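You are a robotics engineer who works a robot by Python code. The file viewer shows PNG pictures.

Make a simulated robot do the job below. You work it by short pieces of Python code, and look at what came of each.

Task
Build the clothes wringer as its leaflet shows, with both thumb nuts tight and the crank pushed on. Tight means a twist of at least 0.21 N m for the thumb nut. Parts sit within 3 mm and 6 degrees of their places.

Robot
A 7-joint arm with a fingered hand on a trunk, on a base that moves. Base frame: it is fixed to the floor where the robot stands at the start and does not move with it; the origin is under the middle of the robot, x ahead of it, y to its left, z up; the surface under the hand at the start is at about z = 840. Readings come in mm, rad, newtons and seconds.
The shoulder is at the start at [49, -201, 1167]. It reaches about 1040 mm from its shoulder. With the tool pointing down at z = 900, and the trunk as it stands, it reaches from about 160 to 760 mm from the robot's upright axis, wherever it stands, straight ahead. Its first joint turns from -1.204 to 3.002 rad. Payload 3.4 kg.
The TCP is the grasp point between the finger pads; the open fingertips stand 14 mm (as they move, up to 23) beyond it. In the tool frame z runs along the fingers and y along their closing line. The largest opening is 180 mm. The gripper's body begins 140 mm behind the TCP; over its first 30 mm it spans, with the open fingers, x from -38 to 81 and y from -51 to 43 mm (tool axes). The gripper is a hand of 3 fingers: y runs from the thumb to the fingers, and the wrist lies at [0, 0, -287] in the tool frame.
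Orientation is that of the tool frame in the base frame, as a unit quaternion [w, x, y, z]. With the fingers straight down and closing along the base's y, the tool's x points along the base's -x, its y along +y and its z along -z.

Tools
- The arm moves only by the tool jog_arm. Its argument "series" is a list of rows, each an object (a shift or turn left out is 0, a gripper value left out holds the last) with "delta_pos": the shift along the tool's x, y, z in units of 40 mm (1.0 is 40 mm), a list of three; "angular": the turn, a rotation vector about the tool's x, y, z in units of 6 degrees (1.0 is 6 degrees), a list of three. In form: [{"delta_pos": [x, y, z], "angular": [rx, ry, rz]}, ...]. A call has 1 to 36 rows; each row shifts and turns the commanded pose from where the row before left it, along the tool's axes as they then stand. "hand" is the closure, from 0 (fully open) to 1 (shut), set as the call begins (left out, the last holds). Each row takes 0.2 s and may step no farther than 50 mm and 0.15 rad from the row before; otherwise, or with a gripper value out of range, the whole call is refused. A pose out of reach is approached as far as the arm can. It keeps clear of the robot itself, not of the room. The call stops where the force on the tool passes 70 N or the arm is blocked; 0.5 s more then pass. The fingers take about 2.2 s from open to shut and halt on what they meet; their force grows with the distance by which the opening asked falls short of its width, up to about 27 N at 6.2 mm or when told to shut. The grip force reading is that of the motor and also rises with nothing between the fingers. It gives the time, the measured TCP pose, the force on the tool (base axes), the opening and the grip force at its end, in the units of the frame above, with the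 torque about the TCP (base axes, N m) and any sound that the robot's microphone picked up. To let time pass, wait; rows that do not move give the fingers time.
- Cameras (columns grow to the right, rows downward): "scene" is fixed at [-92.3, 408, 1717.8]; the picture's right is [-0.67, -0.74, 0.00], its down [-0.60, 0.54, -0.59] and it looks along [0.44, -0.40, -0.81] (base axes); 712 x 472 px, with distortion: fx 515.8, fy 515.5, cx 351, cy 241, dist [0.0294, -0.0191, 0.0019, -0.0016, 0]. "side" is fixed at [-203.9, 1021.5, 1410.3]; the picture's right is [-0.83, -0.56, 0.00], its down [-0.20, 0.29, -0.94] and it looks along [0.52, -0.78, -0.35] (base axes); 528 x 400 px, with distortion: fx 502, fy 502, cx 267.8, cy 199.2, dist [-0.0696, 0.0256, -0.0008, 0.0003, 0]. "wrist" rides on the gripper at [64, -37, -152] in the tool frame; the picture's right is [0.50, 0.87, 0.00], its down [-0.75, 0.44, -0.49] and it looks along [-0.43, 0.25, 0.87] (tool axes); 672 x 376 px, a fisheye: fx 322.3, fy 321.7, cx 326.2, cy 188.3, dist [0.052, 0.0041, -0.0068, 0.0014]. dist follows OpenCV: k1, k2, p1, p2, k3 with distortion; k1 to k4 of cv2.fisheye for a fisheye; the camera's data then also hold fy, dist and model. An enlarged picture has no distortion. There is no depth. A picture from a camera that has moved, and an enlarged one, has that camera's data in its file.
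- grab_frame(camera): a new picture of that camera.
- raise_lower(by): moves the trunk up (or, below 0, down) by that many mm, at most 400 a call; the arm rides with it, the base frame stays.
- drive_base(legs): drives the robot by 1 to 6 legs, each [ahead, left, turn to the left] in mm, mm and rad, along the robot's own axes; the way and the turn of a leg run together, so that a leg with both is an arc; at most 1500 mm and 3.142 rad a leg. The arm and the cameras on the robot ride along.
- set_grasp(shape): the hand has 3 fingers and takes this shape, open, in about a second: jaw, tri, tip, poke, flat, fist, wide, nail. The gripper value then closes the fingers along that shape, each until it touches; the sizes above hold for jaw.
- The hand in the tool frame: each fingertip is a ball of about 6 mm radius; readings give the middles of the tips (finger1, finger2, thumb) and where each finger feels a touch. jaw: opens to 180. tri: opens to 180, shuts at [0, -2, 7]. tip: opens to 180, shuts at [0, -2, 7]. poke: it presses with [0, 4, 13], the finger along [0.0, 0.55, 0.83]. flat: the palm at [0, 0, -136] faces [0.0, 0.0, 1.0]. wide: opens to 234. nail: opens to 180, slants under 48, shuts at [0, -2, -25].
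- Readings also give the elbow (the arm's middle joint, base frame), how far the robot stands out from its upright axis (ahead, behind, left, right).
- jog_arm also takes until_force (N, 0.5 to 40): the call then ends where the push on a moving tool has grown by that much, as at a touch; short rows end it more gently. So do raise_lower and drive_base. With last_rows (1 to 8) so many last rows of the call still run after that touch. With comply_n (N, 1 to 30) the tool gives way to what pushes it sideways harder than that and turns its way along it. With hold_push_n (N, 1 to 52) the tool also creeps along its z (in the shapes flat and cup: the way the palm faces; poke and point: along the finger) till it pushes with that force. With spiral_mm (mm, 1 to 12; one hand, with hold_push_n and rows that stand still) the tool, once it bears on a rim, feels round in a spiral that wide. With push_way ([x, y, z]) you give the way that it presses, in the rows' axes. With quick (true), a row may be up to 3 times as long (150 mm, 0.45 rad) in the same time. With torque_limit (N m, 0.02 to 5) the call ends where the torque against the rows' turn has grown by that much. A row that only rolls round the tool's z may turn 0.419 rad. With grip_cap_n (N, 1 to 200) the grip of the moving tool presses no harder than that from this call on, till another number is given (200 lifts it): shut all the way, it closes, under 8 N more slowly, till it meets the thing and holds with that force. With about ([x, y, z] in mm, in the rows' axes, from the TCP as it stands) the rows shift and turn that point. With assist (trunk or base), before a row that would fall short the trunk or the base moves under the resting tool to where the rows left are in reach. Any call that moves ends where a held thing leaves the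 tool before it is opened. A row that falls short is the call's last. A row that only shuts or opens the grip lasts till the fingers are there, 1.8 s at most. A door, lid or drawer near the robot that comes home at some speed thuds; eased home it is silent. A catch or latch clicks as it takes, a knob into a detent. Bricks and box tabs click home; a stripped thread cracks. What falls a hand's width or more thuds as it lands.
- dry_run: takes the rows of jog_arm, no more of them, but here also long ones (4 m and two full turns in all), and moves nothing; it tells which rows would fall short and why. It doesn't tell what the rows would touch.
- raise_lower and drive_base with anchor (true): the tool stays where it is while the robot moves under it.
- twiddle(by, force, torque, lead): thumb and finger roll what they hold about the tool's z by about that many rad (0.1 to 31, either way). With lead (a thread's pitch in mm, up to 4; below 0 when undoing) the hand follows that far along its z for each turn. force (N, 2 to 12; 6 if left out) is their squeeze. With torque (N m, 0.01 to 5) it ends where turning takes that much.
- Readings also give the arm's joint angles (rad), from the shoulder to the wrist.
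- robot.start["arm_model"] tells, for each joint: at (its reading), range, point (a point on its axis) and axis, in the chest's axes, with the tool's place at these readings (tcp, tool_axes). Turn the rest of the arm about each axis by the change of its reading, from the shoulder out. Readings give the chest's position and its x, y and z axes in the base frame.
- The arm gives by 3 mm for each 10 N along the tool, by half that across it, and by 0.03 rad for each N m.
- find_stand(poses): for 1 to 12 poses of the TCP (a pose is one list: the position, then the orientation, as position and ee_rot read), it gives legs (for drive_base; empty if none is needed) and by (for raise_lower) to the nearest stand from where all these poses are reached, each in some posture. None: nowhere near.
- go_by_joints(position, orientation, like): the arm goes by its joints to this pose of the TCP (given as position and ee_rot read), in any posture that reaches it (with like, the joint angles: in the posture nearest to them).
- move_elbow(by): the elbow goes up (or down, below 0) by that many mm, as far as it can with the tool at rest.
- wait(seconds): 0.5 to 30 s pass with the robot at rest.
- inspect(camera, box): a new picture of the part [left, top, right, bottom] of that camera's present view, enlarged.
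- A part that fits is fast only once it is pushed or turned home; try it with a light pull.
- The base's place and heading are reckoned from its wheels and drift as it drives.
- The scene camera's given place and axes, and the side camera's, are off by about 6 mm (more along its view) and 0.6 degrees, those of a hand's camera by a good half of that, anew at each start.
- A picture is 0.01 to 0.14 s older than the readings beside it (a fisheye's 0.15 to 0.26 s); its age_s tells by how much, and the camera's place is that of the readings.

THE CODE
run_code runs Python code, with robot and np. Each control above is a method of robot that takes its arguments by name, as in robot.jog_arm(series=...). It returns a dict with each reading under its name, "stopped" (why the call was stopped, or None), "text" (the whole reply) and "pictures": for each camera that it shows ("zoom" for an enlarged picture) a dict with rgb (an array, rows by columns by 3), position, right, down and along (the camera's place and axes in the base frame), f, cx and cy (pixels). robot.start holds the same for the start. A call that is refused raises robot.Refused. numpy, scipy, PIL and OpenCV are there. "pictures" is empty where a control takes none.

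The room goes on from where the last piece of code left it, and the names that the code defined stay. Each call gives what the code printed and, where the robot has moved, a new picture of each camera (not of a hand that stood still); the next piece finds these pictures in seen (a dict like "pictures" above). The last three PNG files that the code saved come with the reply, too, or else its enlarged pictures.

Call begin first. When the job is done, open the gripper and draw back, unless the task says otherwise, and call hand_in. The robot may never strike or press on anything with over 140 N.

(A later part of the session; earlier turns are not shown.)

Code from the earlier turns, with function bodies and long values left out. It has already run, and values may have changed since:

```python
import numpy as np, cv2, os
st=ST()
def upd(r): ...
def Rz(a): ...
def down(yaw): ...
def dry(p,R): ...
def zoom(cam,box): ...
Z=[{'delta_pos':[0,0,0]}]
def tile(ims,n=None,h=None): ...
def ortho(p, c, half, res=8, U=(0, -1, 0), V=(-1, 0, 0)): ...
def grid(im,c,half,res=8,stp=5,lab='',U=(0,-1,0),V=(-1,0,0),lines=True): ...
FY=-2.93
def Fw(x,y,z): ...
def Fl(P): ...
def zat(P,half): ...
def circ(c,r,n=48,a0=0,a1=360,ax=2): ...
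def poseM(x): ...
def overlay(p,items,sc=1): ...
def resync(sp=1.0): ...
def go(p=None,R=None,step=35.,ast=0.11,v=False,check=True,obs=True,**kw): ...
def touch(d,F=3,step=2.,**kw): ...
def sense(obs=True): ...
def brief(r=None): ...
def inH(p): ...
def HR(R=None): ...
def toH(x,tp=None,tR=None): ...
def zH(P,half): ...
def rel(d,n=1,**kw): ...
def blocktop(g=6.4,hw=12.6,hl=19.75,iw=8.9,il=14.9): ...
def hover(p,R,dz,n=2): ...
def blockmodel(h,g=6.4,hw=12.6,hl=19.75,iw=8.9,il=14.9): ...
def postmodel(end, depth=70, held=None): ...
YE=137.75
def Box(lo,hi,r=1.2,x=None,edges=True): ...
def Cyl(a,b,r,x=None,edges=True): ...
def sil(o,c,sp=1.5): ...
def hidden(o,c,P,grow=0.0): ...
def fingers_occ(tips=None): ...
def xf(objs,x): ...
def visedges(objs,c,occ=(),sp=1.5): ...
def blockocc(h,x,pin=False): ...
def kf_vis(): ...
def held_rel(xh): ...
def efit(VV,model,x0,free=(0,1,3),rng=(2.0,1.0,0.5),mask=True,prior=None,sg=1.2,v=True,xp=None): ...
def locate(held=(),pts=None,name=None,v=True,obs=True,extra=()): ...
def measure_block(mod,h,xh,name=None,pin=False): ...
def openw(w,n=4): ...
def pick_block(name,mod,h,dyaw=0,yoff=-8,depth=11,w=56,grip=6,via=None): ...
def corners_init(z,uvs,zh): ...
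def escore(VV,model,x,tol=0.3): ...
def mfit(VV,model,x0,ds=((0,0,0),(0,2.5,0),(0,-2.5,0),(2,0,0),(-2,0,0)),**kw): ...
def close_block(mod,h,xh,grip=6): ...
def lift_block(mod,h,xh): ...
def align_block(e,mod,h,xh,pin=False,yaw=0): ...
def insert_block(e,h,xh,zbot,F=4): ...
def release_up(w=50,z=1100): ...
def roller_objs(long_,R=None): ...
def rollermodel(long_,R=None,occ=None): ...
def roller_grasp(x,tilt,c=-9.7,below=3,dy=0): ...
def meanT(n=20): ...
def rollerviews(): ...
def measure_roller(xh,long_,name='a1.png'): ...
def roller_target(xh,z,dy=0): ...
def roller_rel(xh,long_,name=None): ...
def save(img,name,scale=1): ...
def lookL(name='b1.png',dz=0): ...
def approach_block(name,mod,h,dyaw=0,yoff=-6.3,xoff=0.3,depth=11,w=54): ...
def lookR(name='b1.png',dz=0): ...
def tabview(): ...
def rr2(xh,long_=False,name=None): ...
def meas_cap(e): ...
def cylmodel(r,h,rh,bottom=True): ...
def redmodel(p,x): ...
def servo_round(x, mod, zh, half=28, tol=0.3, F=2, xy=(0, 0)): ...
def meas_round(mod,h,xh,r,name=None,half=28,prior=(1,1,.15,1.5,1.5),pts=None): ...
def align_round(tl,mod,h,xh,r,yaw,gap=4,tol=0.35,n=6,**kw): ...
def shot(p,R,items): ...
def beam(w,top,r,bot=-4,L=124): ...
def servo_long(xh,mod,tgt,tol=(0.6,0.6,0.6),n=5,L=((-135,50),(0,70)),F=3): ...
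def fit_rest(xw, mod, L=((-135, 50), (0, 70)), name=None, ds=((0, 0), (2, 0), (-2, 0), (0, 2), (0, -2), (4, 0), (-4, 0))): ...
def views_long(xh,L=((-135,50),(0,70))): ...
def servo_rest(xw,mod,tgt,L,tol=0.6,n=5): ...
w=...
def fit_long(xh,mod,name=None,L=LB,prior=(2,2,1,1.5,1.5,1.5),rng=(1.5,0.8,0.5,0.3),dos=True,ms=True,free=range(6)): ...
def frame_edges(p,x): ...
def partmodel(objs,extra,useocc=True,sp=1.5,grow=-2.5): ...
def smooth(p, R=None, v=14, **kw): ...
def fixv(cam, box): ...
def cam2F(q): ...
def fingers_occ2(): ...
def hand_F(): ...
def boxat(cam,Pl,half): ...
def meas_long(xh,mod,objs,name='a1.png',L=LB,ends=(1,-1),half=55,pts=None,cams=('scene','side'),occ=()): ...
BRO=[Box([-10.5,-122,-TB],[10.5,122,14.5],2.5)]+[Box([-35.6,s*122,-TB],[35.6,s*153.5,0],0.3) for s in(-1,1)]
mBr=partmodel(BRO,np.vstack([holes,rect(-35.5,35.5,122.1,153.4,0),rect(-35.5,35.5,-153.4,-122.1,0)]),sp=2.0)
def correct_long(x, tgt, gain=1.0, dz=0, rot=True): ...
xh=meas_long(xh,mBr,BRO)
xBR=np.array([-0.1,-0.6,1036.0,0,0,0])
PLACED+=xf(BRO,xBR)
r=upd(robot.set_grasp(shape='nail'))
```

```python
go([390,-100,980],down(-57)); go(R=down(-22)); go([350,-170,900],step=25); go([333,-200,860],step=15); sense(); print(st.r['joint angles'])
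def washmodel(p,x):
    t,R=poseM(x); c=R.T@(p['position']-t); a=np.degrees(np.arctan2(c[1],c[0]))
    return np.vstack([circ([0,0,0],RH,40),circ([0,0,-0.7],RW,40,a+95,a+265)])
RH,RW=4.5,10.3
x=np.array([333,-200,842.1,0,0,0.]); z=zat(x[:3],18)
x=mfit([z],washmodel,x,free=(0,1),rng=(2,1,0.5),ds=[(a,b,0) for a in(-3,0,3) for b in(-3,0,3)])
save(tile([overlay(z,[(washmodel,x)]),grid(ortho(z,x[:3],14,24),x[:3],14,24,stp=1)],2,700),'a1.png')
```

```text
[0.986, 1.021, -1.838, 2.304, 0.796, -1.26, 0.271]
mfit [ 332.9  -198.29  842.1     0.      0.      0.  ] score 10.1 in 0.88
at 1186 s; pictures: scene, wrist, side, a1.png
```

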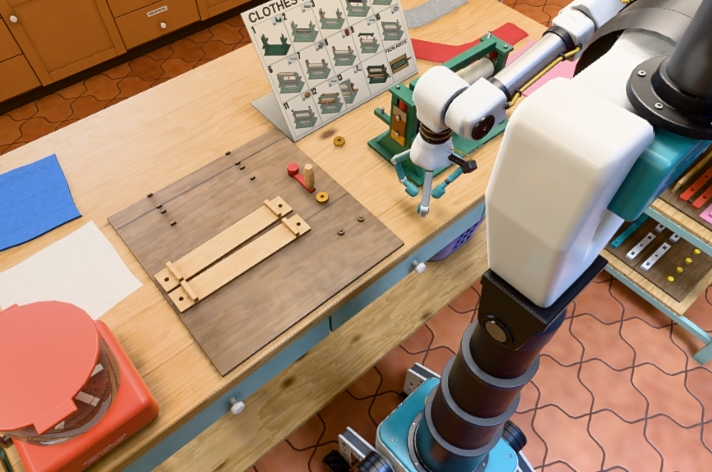

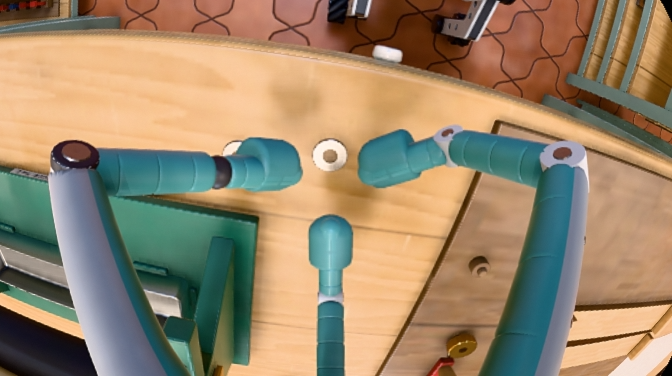

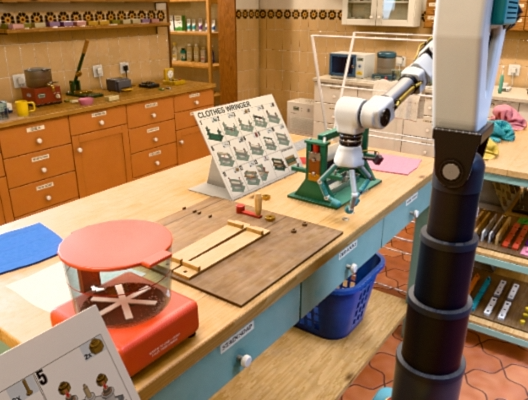

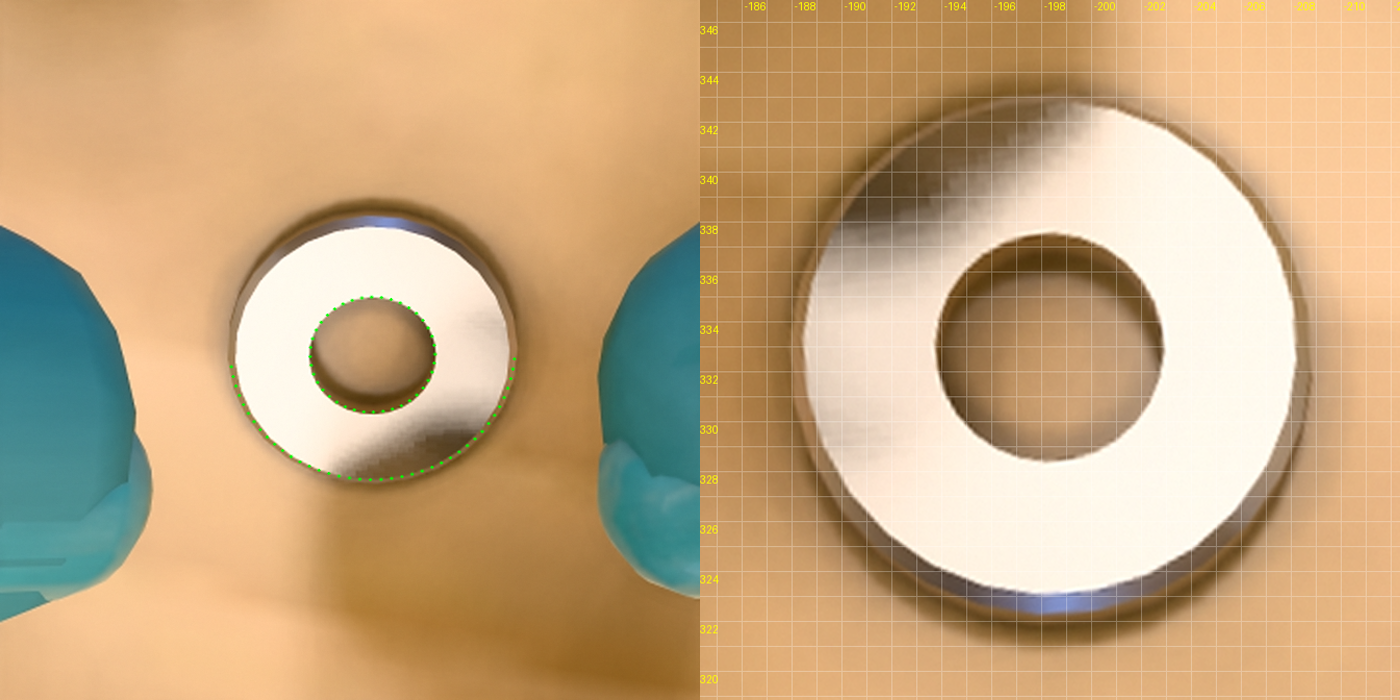

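```python
mWa=np.vstack([circ([0,0,0],4.6,40),circ([0,0,0],9.9,64)])
def washer_in_hand(x0,free=(0,1),prior=None,name=None,half=17):
    z=inH(zH(x0[:3],half)); xh=mfit([z],mWa,x0,free=free,rng=(1.2,0.6,0.3),prior=prior,ds=[(0,0,0),(1.2,0,0),(-1.2,0,0),(0,1.2,0),(0,-1.2,0)]); st.z=z
    if name: save(overlay(z,[(mWa,xh)]),name)
    return xh
def centre_washer(x,zt=829):
    go(np.r_[x[:2]+(st.cp-st.fp)[:2],zt],step=8,obs=False)
    for it in range(4):
        sense(obs=False); x0=toH(x); x0[3:]=0; xh=washer_in_hand(x0)
        if np.abs(xh[:2]).max()<0.5: break
        go(st.cp+HR()@np.r_[xh[:2],0]*0.7,obs=False)
    return xh
xw2=x.copy(); xh=centre_washer(x)
r=touch([0,0,-12],3,1); sense(obs=False); brief(); print(st.r['fingertips'])
x0=toH(x); x0[3:]=0; xh=washer_in_hand(x0)
save(tile([overlay(st.z,[(mWa,xh)]),zoom('side',[328,198,363,228])['rgb'],zoom('scene',[400,185,450,230])['rgb']],3,600),'a1.png')
```

```text
mfit [-1.21  0.18 13.99  0.    0.    0.  ] score 12.0 in 1.00
mfit [ 1.42  0.   13.46  0.    0.    0.  ] score 12.0 in 1.00
mfit [-0.36  0.22 14.56  0.    0.    0.  ] score 12.0 in 1.00
t 1194.2 pos [333.6, -198.1, 822.8] cp [ 333.01 -198.6   822.7 ] yaw -22.0 z [-0.004, 0.001, -1.0] F [-0.6, -0.04, 1.79] T [-0.07, 0.04, 0.02] w 30.3 g 0.0 stop  {'touch': [None, None, [-1.3, -20.3, -17.0]]}
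[[18.7, 10.9, -25.2], [-19.4, 11.1, -23.7], [0.3, -22.2, -23.9]]
mfit [-0.18  0.93 18.79  0.    0.    0.  ] score 12.0 in 1.00
at 1194 s; pictures: scene, wrist, side, a1.png
```

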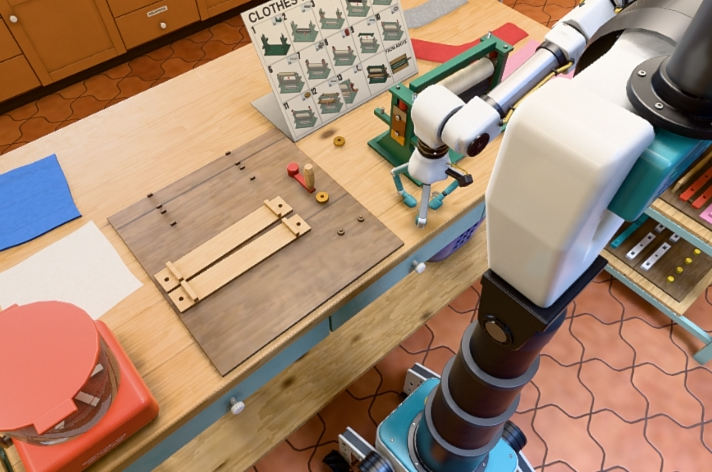

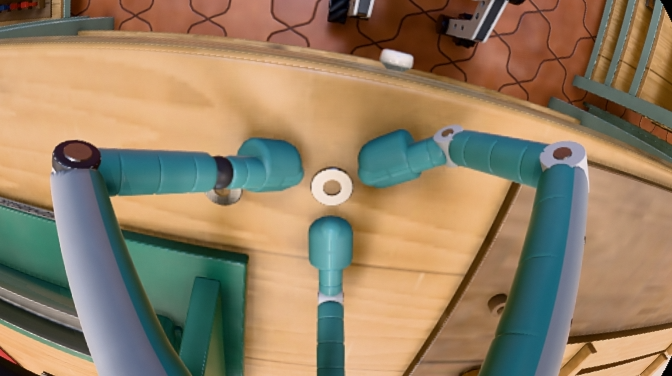

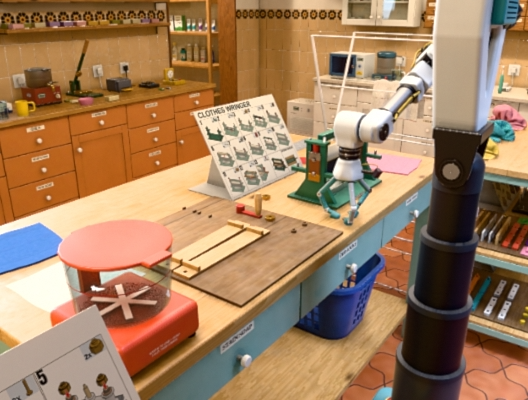

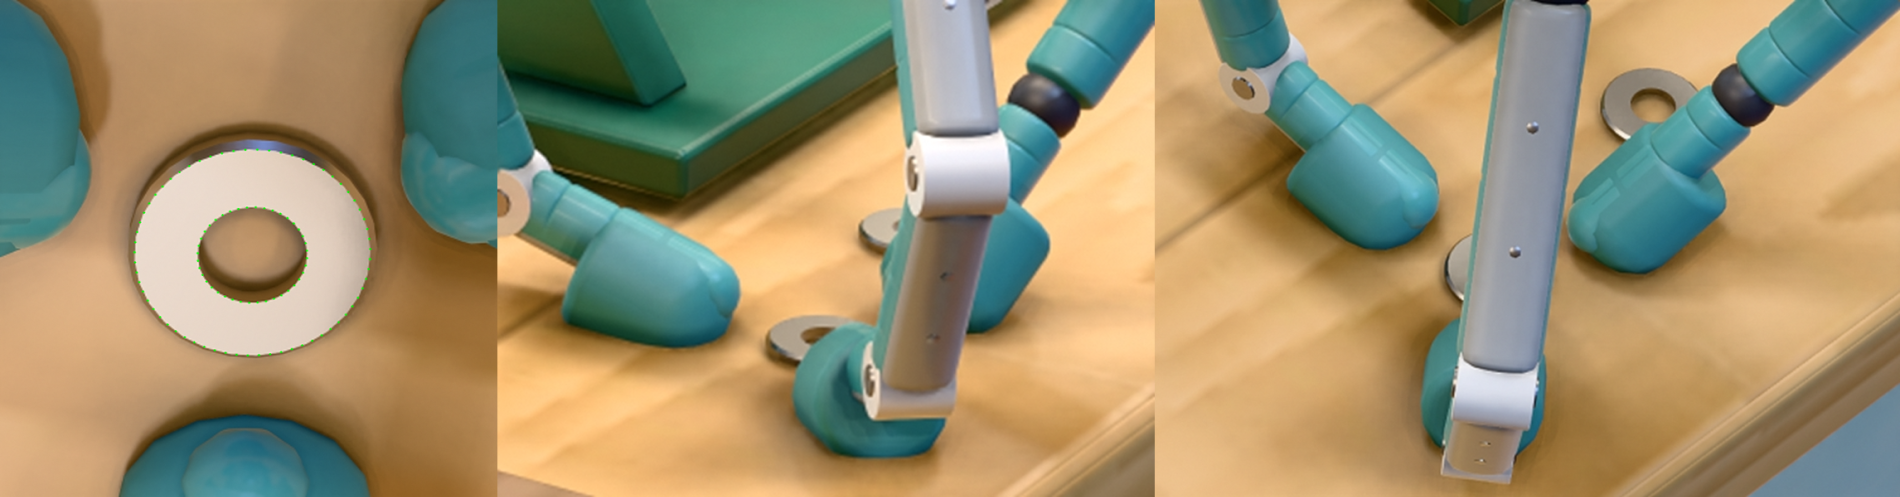

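```python
r=upd(robot.jog_arm(series=Z*5,hold_push_n=3)); resync(); brief(); print(r['fingertips'])
r=upd(robot.jog_arm(series=Z*10,hand=1.0,grip_cap_n=5,hold_push_n=3)); resync(); brief(); print(r['fingertips'])
sense(obs=False); brief()
x0=toH(x); x0[3:]=0; x0[:2]=0; xh=washer_in_hand(x0)
save(tile([overlay(st.z,[(mWa,xh)]),zoom('side',[328,198,363,228])['rgb'],zoom('scene',[400,185,450,230])['rgb']],3,600),'a1.png')
```

```text
t 1195.7 pos [333.5, -200.3, 822.8] cp [ 333.5 -200.3  822.8] yaw -22.0 z [-0.004, 0.001, -1.0] F [0.16, -0.81, 2.3] T [-0.06, -0.03, 0.03] w 30.8 g 0.0 stop  {'touch': [None, None, [-1.3, -20.4, -18.0]]}
[[18.7, 10.9, -25.2], [-19.4, 11.1, -23.7], [-0.1, -22.1, -24.7]]
t 1198.5 pos [333.2, -200.3, 822.9] cp [ 333.2 -200.3  822.9] yaw -22.0 z [-0.004, 0.001, -1.0] F [-0.34, 0.16, 2.68] T [-0.01, -0.03, -0.01] w 15.5 g 4.6 stop  {'touch': [[8.2, 4.6, -20.1], [-6.8, 6.0, -19.4], [0.9, -11.9, -19.3]]}
[[11.8, 5.9, -25.0], [-11.4, 6.3, -25.5], [0.0, -13.1, -25.8]]
t 1199.0 pos [333.4, -200.4, 823.0] cp [ 333.2 -200.3  822.9] yaw -22.0 z [-0.004, 0.001, -1.0] F [-0.07, 0.56, 1.01] T [-0.03, -0.03, 0.01] w 15.4 g 5.0 stop  {'touch': [[8.6, 4.3, -20.2], [-6.4, 5.5, -20.1], [-0.4, -11.7, -19.7]]}
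mfit [ 0.19 -1.45 19.19  0.    0.    0.  ] score 8.6 in 1.00
at 1199 s; pictures: scene, wrist, side, a1.png
```

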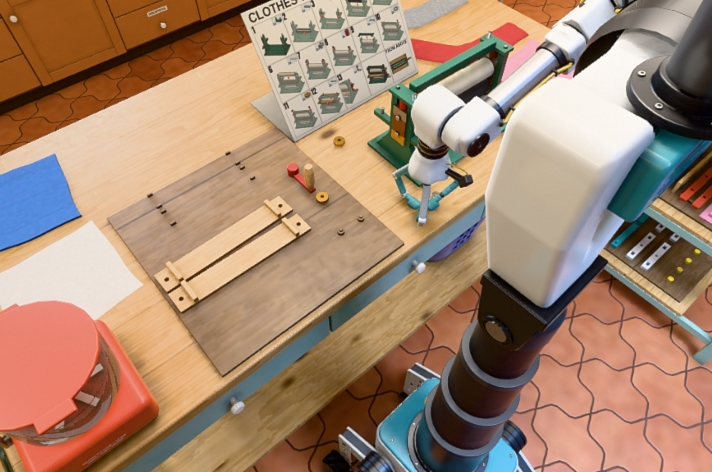

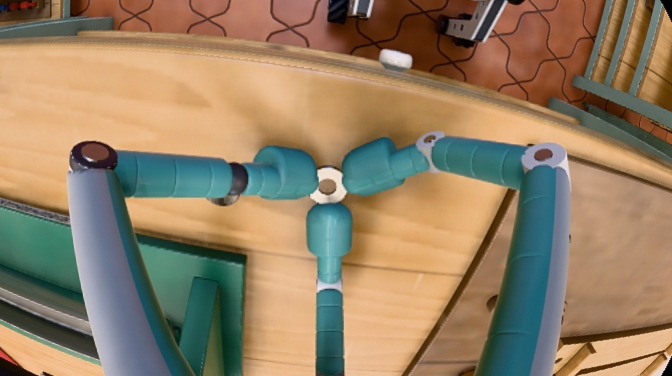

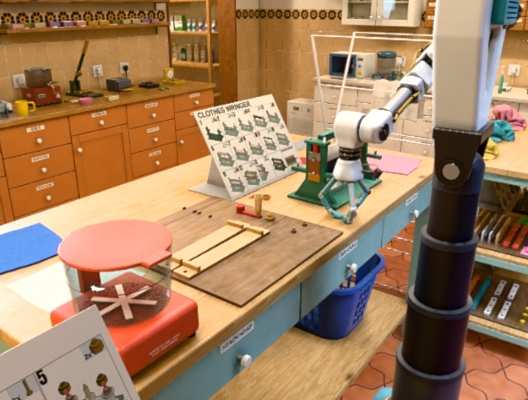

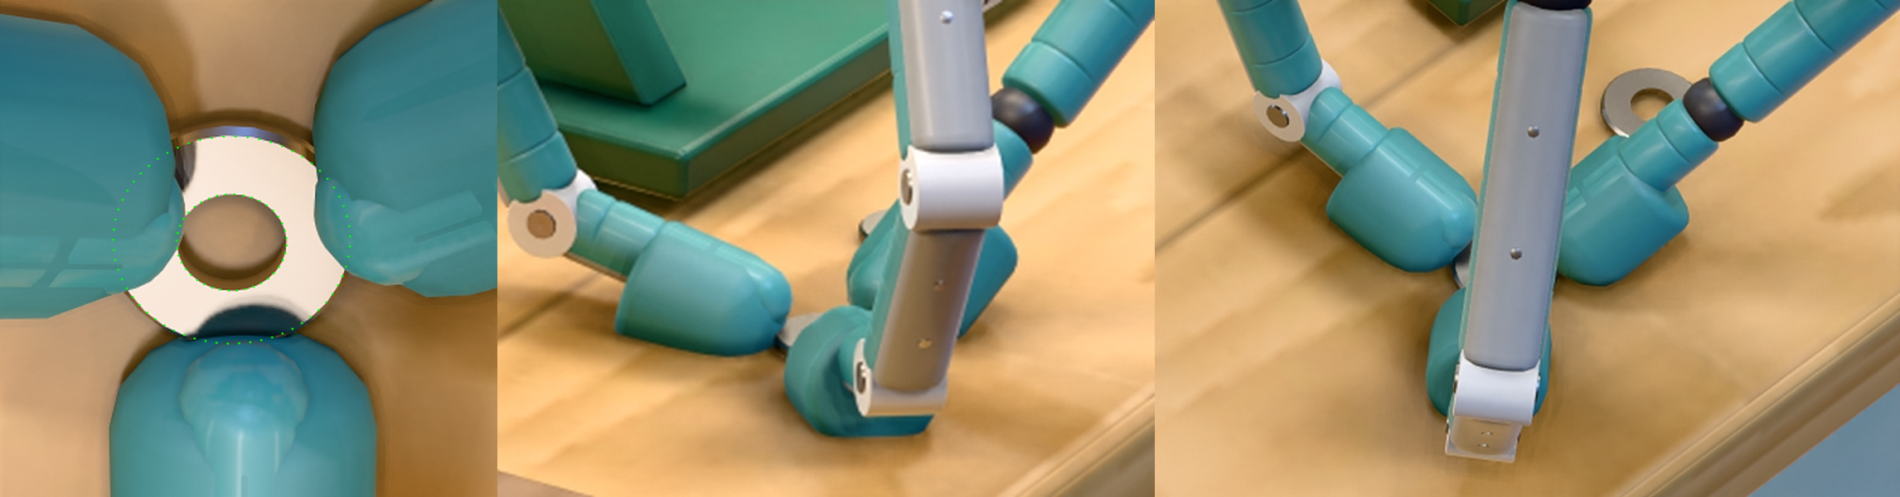

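```python
go(st.cp+[0,0,8],step=8,obs=False); sense(obs=False); brief(); print(st.r['fingertips'])
save(tile([zH([0,0,17],19)['rgb'],zoom('side',[328,198,363,228])['rgb'],zoom('scene',[400,185,450,230])['rgb']],3,600),'a1.png')
```

```text
t 1200.1 pos [332.6, -198.0, 829.0] cp [ 333.2 -200.3  830.9] yaw -22.0 z [-0.004, 0.003, -1.0] F [0.03, -0.07, 0.44] T [0.01, 0.0, -0.02] w 15.1 g 5.0 stop  {'touch': [[7.4, 5.4, -18.8], [-7.4, 6.0, -19.7], [-0.4, -12.1, -19.4]]}
[[11.8, 5.9, -25.0], [-11.4, 6.3, -25.5], [0.0, -13.1, -25.8]]
at 1200 s; pictures: scene, wrist, side, a1.png
```

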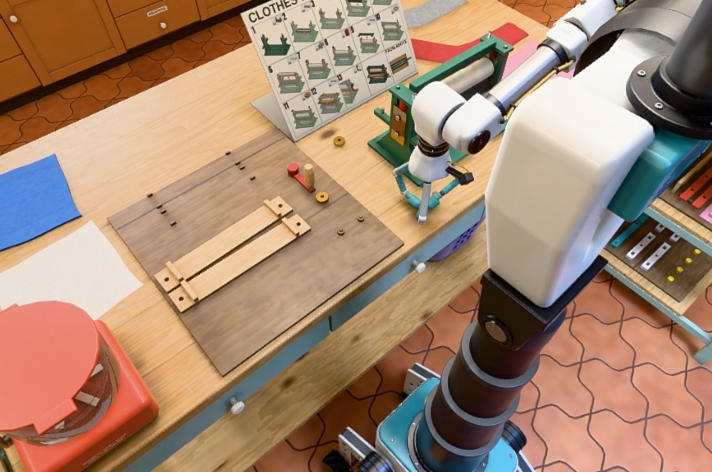

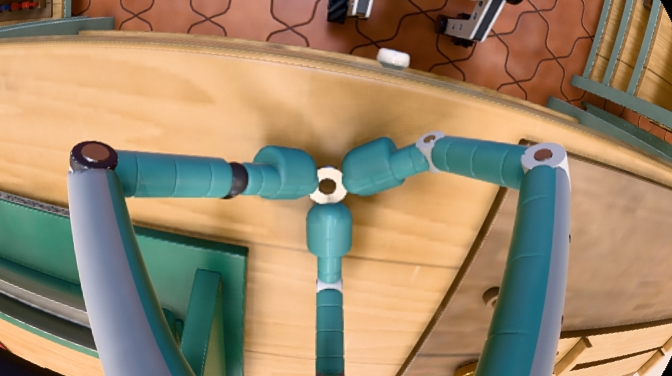

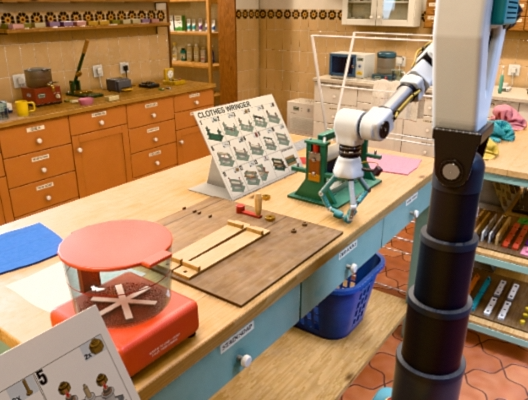

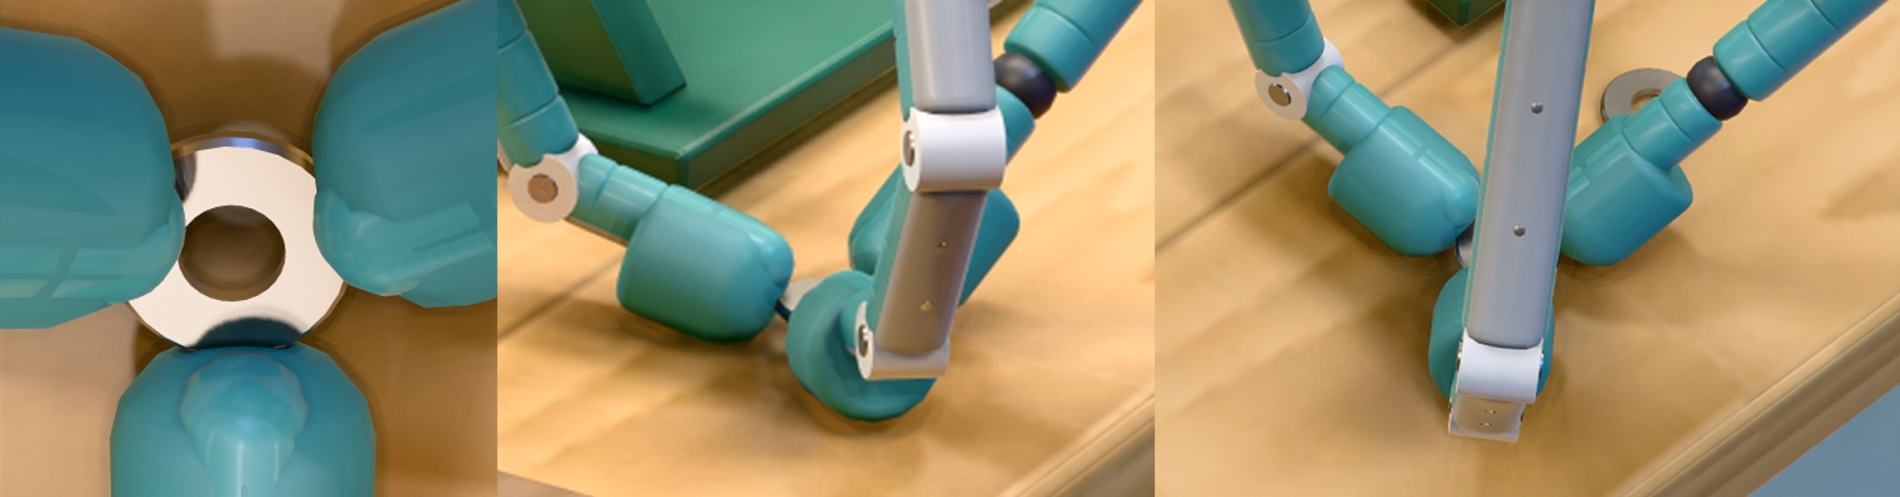

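```python
go(st.cp+[0,0,24],step=8); smooth([345,-170,905],v=15); smooth([400,-120,990],v=18); smooth([405,-130,1075],v=18)
SL=np.array([-24.4,YE,1050.3]); SR=np.array([24.4,-YE,1050.3])
p=Fw(*SL); smooth([p[0],p[1],1075],v=18); smooth([p[0],p[1],1062],v=8); sense(); brief()
xh=washer_in_hand(np.array([0.2,-1.45,19.2,0,0,0]),free=(0,1,2),prior=[1,1,.5])
locate(xf([Cyl([0,0,-2.4],[0,0,0],10.5)],xh),pts=[(Fw(-10,YE,1040),42),(Fw(0,YE*0.9,930),125)],name='a1.png')
print(held_rel(xh))
```

```text
t 1212.2 pos [444.7, -264.1, 1063.6] cp [ 444.5  -264.44 1062.64] yaw -22.1 z [0.002, -0.0, -1.0] F [-0.24, 0.18, -0.23] T [-0.01, -0.01, -0.01] w 14.6 g 5.3 stop  {'touch': [[7.8, 6.2, -19.7], [-7.1, 6.1, -19.0], [-0.2, -12.4, -19.3]]}
mfit [ 0.26 -1.25 18.92  0.    0.    0.  ] score 8.1 in 0.97
fit [-0.19  0.16  0.01 -0.01 -0.02  0.02] n 574 med 0.09 in 0.78
[ -24.09  135.41 1081.69  -19.21    0.06   -0.14]
at 1212 s; pictures: scene, wrist, side, a1.png
```

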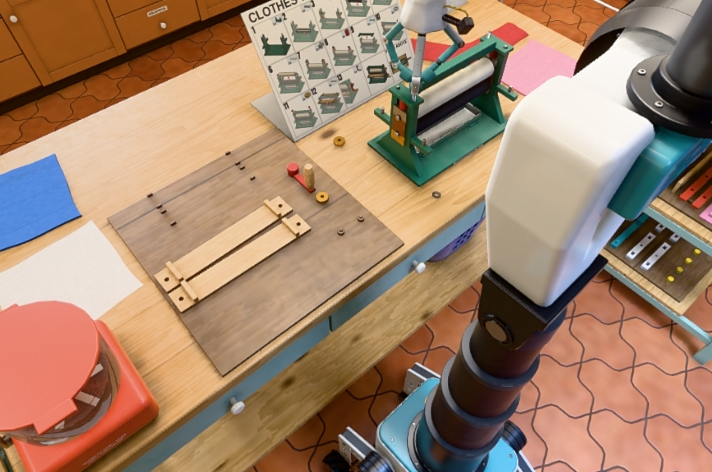

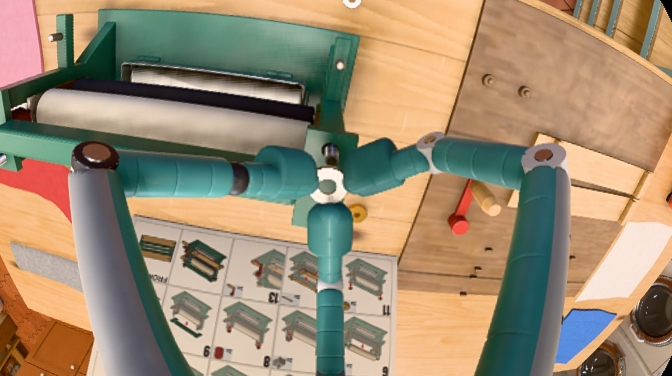

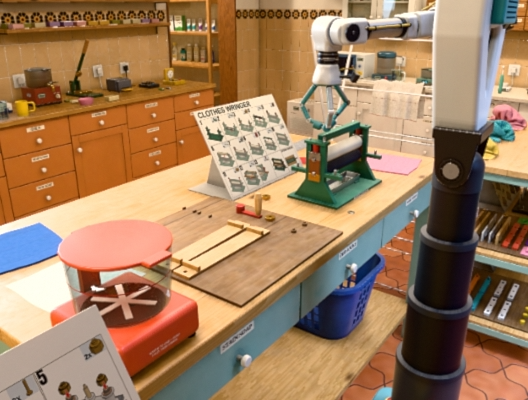

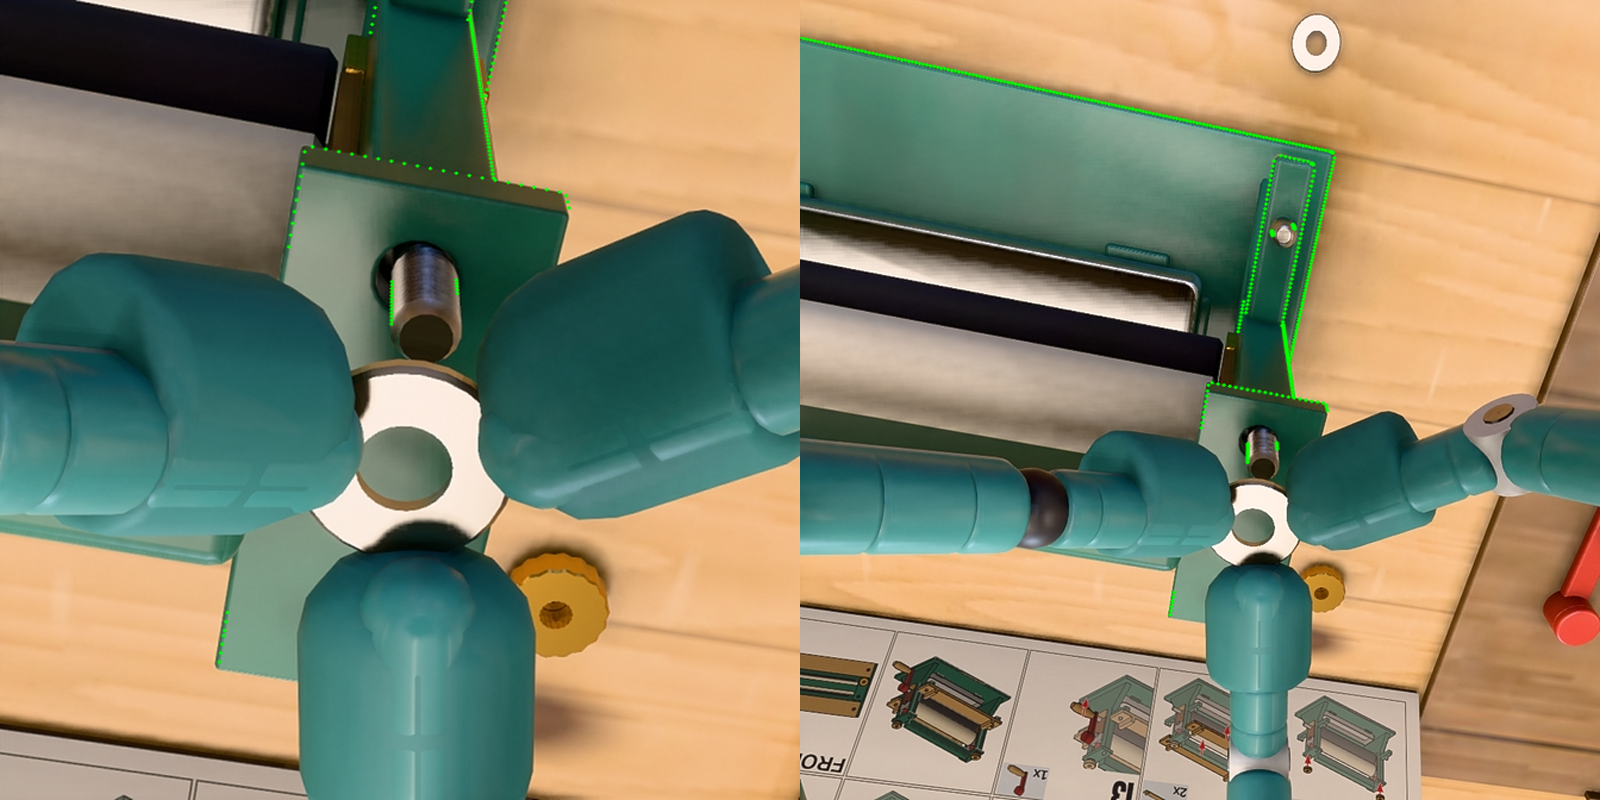

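```python
mTop=circ([0,0,0],3.0,40)
def stud_in_view(S):
    z=cam2F(inH(zat(Fw(*S),14))); x=efit([z],mTop,np.r_[S,0,0,0],free=(0,1),rng=(0.9,0.5,0.3),mask=False); return x[:3],z
s_,z=stud_in_view(SL); im0=overlay(z,[(mTop,np.r_[s_,0,0,0])])
def meas_washer(xh,S):
    sense(); xh=washer_in_hand(xh,free=(0,1,2),prior=[1,1,.1])
    locate(xf([Cyl([0,0,-2.4],[0,0,0],10.5)],xh),pts=[(Fw(S[0]*0.5,S[1],1040),42),(Fw(0,S[1]*0.9,930),125)])
    w=held_rel(xh); print('washer',w[:3],'err',w[:3]-S); return xh,w[:3]-S
xh[2]=19.0
e=held_rel(xh)[:3]-SL; go(st.cp-Rz(FY)@e+[0,0,9],step=6,obs=False)
for it in range(5):
    xh,e=meas_washer(xh,SL)
    if np.abs(e[:2]).max()<0.4: break
    go(st.cp-Rz(FY)@(e*[0.7,0.7,0])+[0,0,-0.7 if e[2]>6.5 else 0],obs=False)
FV=[fixv(c,boxat(c,SL+[0,0,3],22)) for c in('scene','side')]; w=held_rel(xh)
save(tile([im0,overlay(st.VV[0],[st.mo])]+[overlay(q,[(mWa,w),(mTop,np.r_[SL,0,0,0])]) for q in FV],2,650),'a1.png')
```

```text
fit [ -23.58  138.04 1050.3     0.      0.      0.  ] n 40 med 0.03 in 0.93
mfit [ 0.35 -0.81 18.99  0.    0.    0.  ] score 7.2 in 0.98
fit [ 0.47  0.43  0.21  0.   -0.05  0.01] n 614 med 0.13 in 0.70
washer [ -24.24  138.48 1058.78] err [0.16 0.73 8.48]
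mfit [ 0.1  -0.77 19.    0.    0.    0.  ] score 7.1 in 0.97
fit [ 0.33  0.21  0.14  0.01 -0.05 -0.01] n 623 med 0.13 in 0.68
washer [ -24.25  138.76 1058.69] err [0.15 1.01 8.39]
mfit [-0.   -1.14 19.01  0.    0.    0.  ] score 7.2 in 0.97
fit [ 0.01 -0.03  0.17  0.01 -0.1   0.  ] n 605 med 0.14 in 0.76
washer [ -24.97  137.   1057.98] err [-0.57 -0.75  7.68]
mfit [-0.29 -2.17 19.    0.    0.    0.  ] score 2.9 in 0.89
fit [ 0.48 -0.06  0.25  0.01 -0.08  0.05] n 604 med 0.12 in 0.74
washer [ -25.69  136.96 1057.02] err [-1.29 -0.79  6.72]
t 1217.7 pos [444.9, -262.6, 1039.2] cp [ 444.9 -262.6 1039.2] yaw -22.1 z [0.002, -0.0, -1.0] F [0.0, 0.0, -1.3] T [0.0, -0.02, 0.02] w 0.0 g 5.3 stop stopped in row 1: the held thing left the tool; the commande {}
Traceback (most recent call last):
  File "code136", line 14, in <module>
    go(st.cp-Rz(FY)@(e*[0.7,0.7,0])+[0,0,-0.7 if e[2]>6.5 else 0],obs=False)
    ~~^^^^^^^^^^^^^^^^^^^^^^^^^^^^^^^^^^^^^^^^^^^^^^^^^^^^^^^^^^^^^^^^^^^^^^
  File "code29", line 26, in go
    resync(); brief(); raise RuntimeError('STOPPED: '+r['stopped'])
                       ^^^^^^^^^^^^^^^^^^^^^^^^^^^^^^^^^^^^^^^^^^^^
RuntimeError: STOPPED: stopped in row 1: the held thing left the tool; the commanded pose is now the measured one
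at 1218 s; pictures: scene, wrist, side, 2381_zoom.png, 2382_zoom.png, 2383_zoom.png
```

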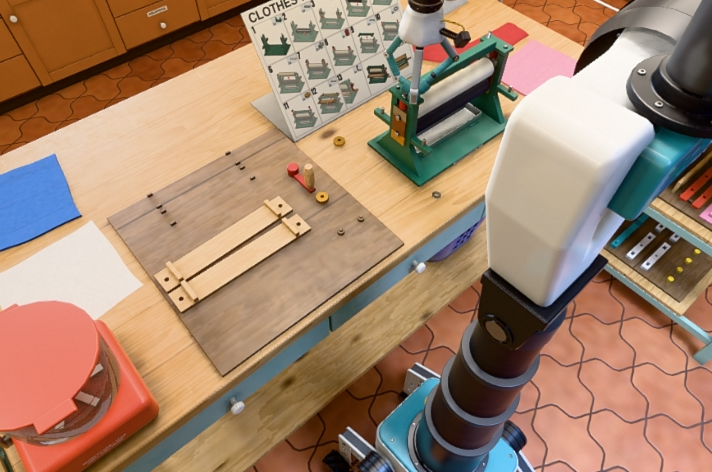

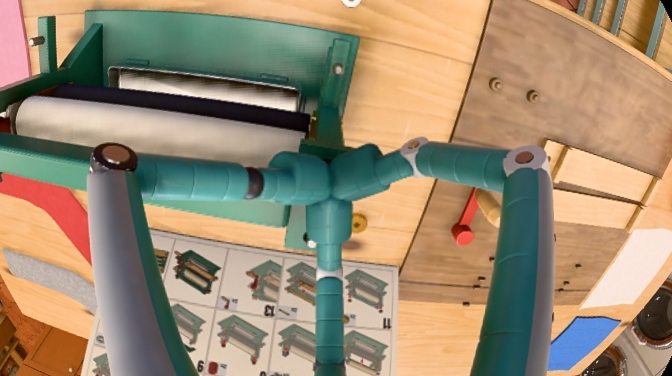

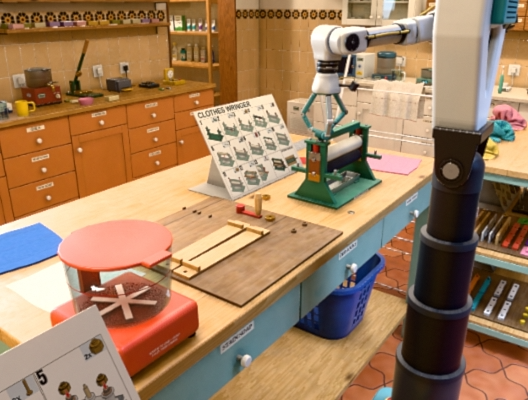

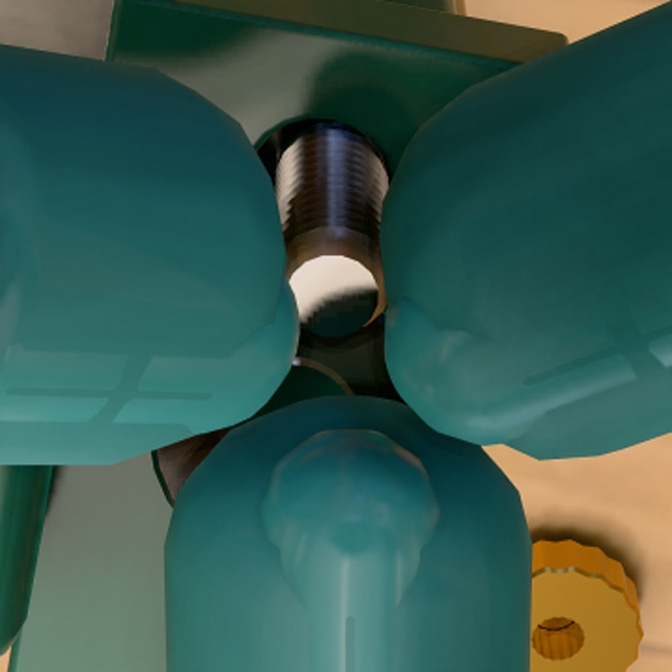

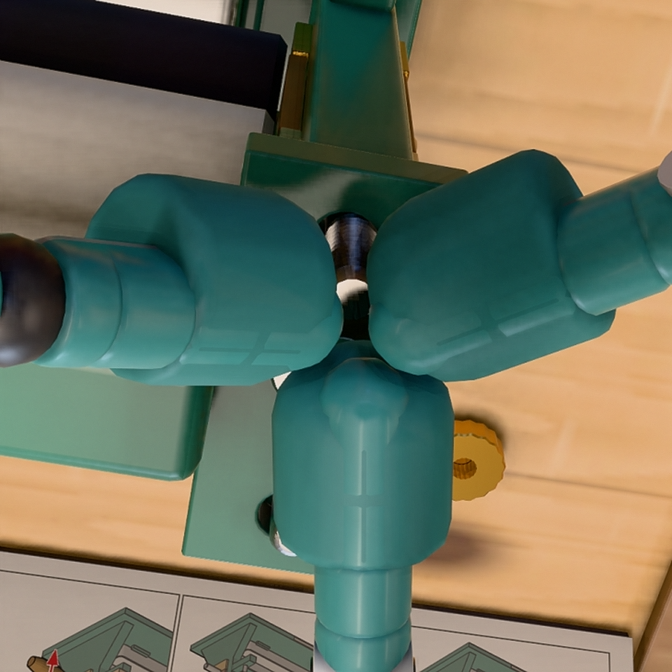

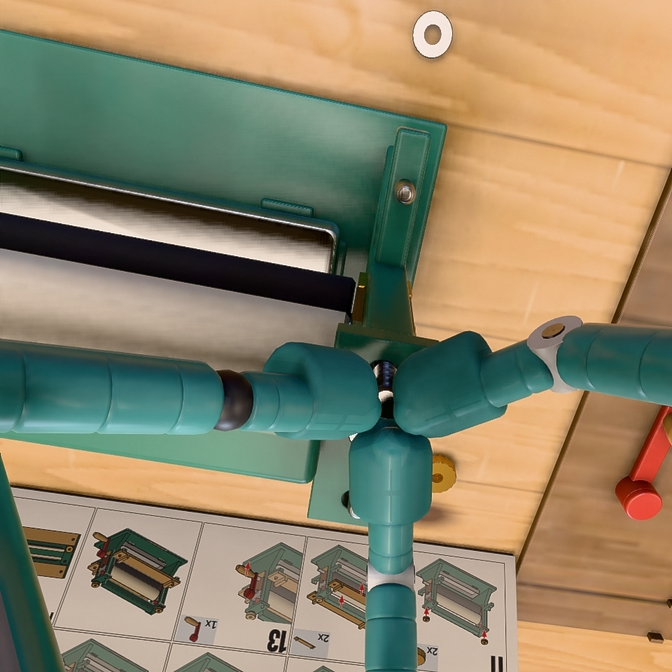

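```python
print(st.r['text'][:300])
go(st.cp+[0,0,35],step=8); openw(45); sense(); brief()
locate(pts=[(Fw(-10,YE,1040),42),(Fw(0,YE*0.9,930),125)])
FV=[fixv(c,boxat(c,[-10,YE,1042],32)) for c in('scene','side')]
save(tile([zat(Fw(-8,YE,1038),34)['rgb']]+[q['rgb'] for q in FV],3,620),'a1.png')
```

```text
clock: 1217.7
position: [444.9, -262.6, 1039.2]
ee_rot: [0.001, 0.192, 0.981, 0.0]
contact_force: [0.0, 0.0, -1.3]
wrist_torque: [0.0, -0.02, 0.02]
width: 0.0
finger_force: 5.3
shape: nail
fingertips: [[4.5, 2.9, -24.0], [-5.1, 2.2, -23.9], [-0.3, -6.2, -25.2]]
joint angles: [1.319, 1.136, -1.552, 2
t 1221.2 pos [444.5, -263.1, 1073.6] cp [ 443.78 -262.51 1073.04] yaw -22.1 z [0.002, -0.0, -1.0] F [0.19, 0.22, 0.06] T [-0.01, -0.01, 0.0] w 45.5 g 0.0 stop  {}
fit [ 0.16 -0.5   0.01  0.    0.02  0.01] n 816 med 0.13 in 0.76
at 1221 s; pictures: scene, wrist, side, a1.png
```

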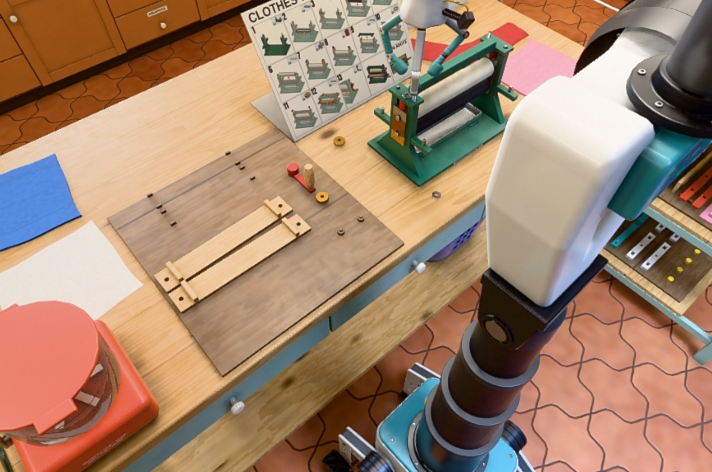

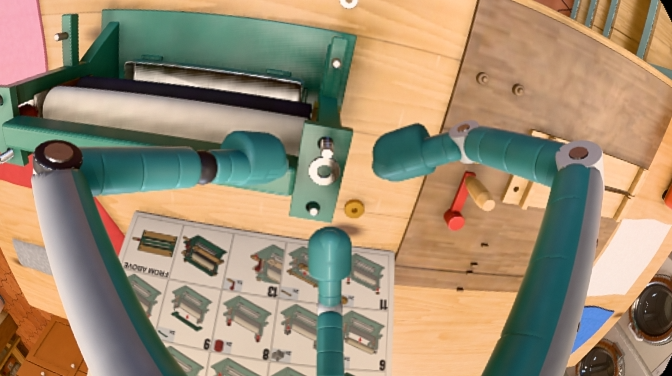

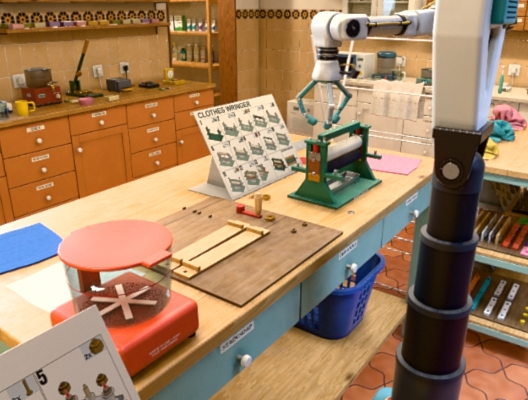

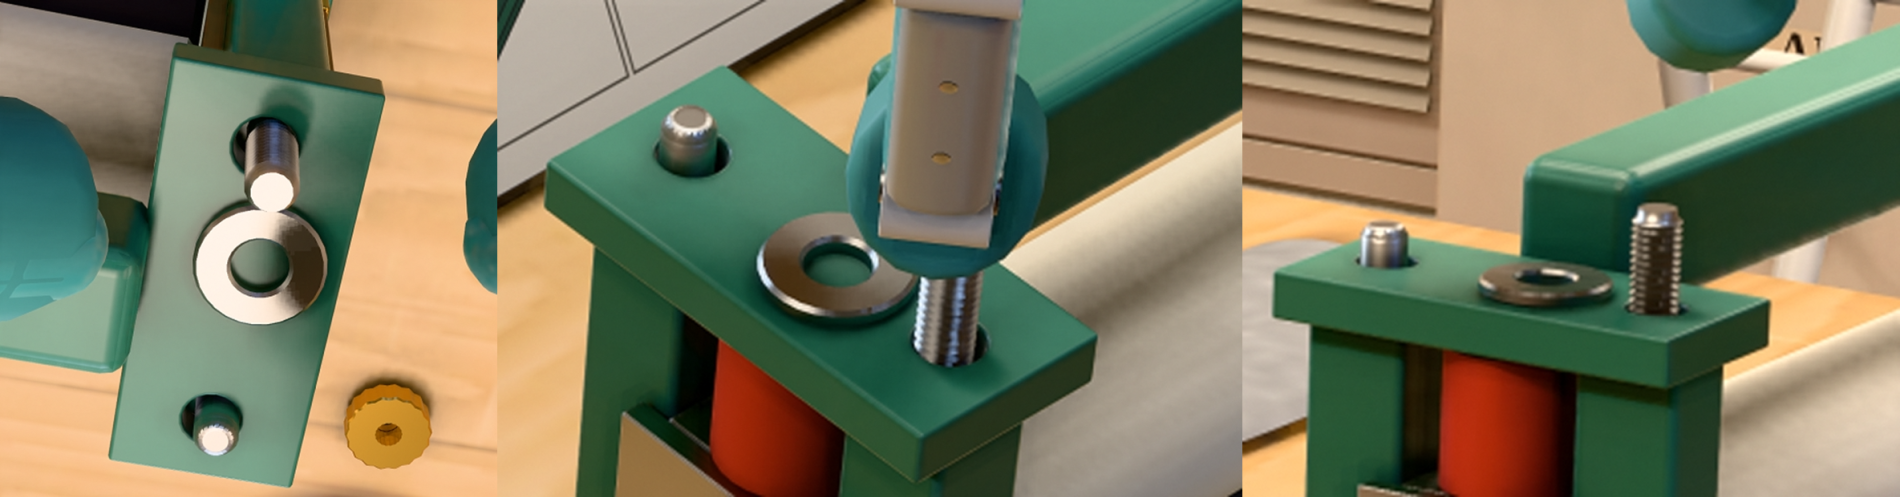

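```python
z=cam2F(inH(zat(Fw(-5.5,139,1038.4),17)))
wl=mfit([z],mWa,np.array([-5.5,139,1038.4,0,0,0]),free=(0,1),rng=(1.5,0.8,0.4),mask=False,ds=[(a,b,0) for a in(-2,0,2) for b in(-2,0,2)])
s_,z2=stud_in_view(SL)
openw(21,5); print(st.r['fingertips'])
p=Fw(wl[0],wl[1],1075); go(p); go(R=down(25)); go(R=down(75+FY)); go(p-[0,0,22],step=8); sense()
locate(pts=[(Fw(-10,YE,1040),42),(Fw(0,YE*0.9,930),125)],name='a1.png')
z=cam2F(inH(zat(Fw(*wl[:3]),17))); wl2=efit([z],mWa,wl,free=(0,1),rng=(1.5,0.8,0.4),mask=True); s2,z2=stud_in_view(SL); print(Fl(st.fp),st.r['joint angles'])
```

```text
mfit [  -5.96  139.63 1038.4     0.      0.      0.  ] score 10.2 in 0.82
fit [ -23.81  138.12 1050.3     0.      0.      0.  ] n 40 med 0.01 in 1.00
[[14.4, 9.2, -24.7], [-13.9, 9.1, -23.8], [0.6, -17.7, -24.1]]
fit [-0.41 -0.16  0.15  0.03  0.03  0.01] n 977 med 0.12 in 0.72
fit [  -6.41  139.95 1038.4     0.      0.      0.  ] n 98 med 0.08 in 0.87
Traceback (most recent call last):
  File "code136", line 3, in stud_in_view
    z=cam2F(inH(zat(Fw(*S),14))); x=efit([z],mTop,np.r_[S,0,0,0],free=(0,1),rng=(0.9,0.5,0.3),mask=False); return x[:3],z
                                    ~~~~^^^^^^^^^^^^^^^^^^^^^^^^^^^^^^^^^^^^^^^^^^^^^^^^^^^^^^^^^^^^^^^^^
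  File "code43", line 29, in efit
    s_=least_squares(res,x[free]+1e-4,diff_step=None,x_scale=1.0); x[free]=s_.x
  File "code43", line 27, in res
    o=raw(y); o=np.sign(o)*fs*np.sqrt(np.log1p((o/fs)**2))/0.12*np.sqrt(min(1,20/len(o)))   # about 20 independent edges
  File "code43", line 25, in raw
    return np.concatenate([((pj(p,P@R.T+t)-e)*nn).sum(1)/sc for p,P,e,nn,sc in D if len(P)])
           ~~~~~~~~~~~~~~^^^^^^^^^^^^^^^^^^^^^^^^^^^^^^^^^^^^^^^^^^^^^^^^^^^^^^^^^^^^^^^^^^^
ValueError: need at least one array to concatenate
at 1230 s; pictures: scene, wrist, side, a1.png
```

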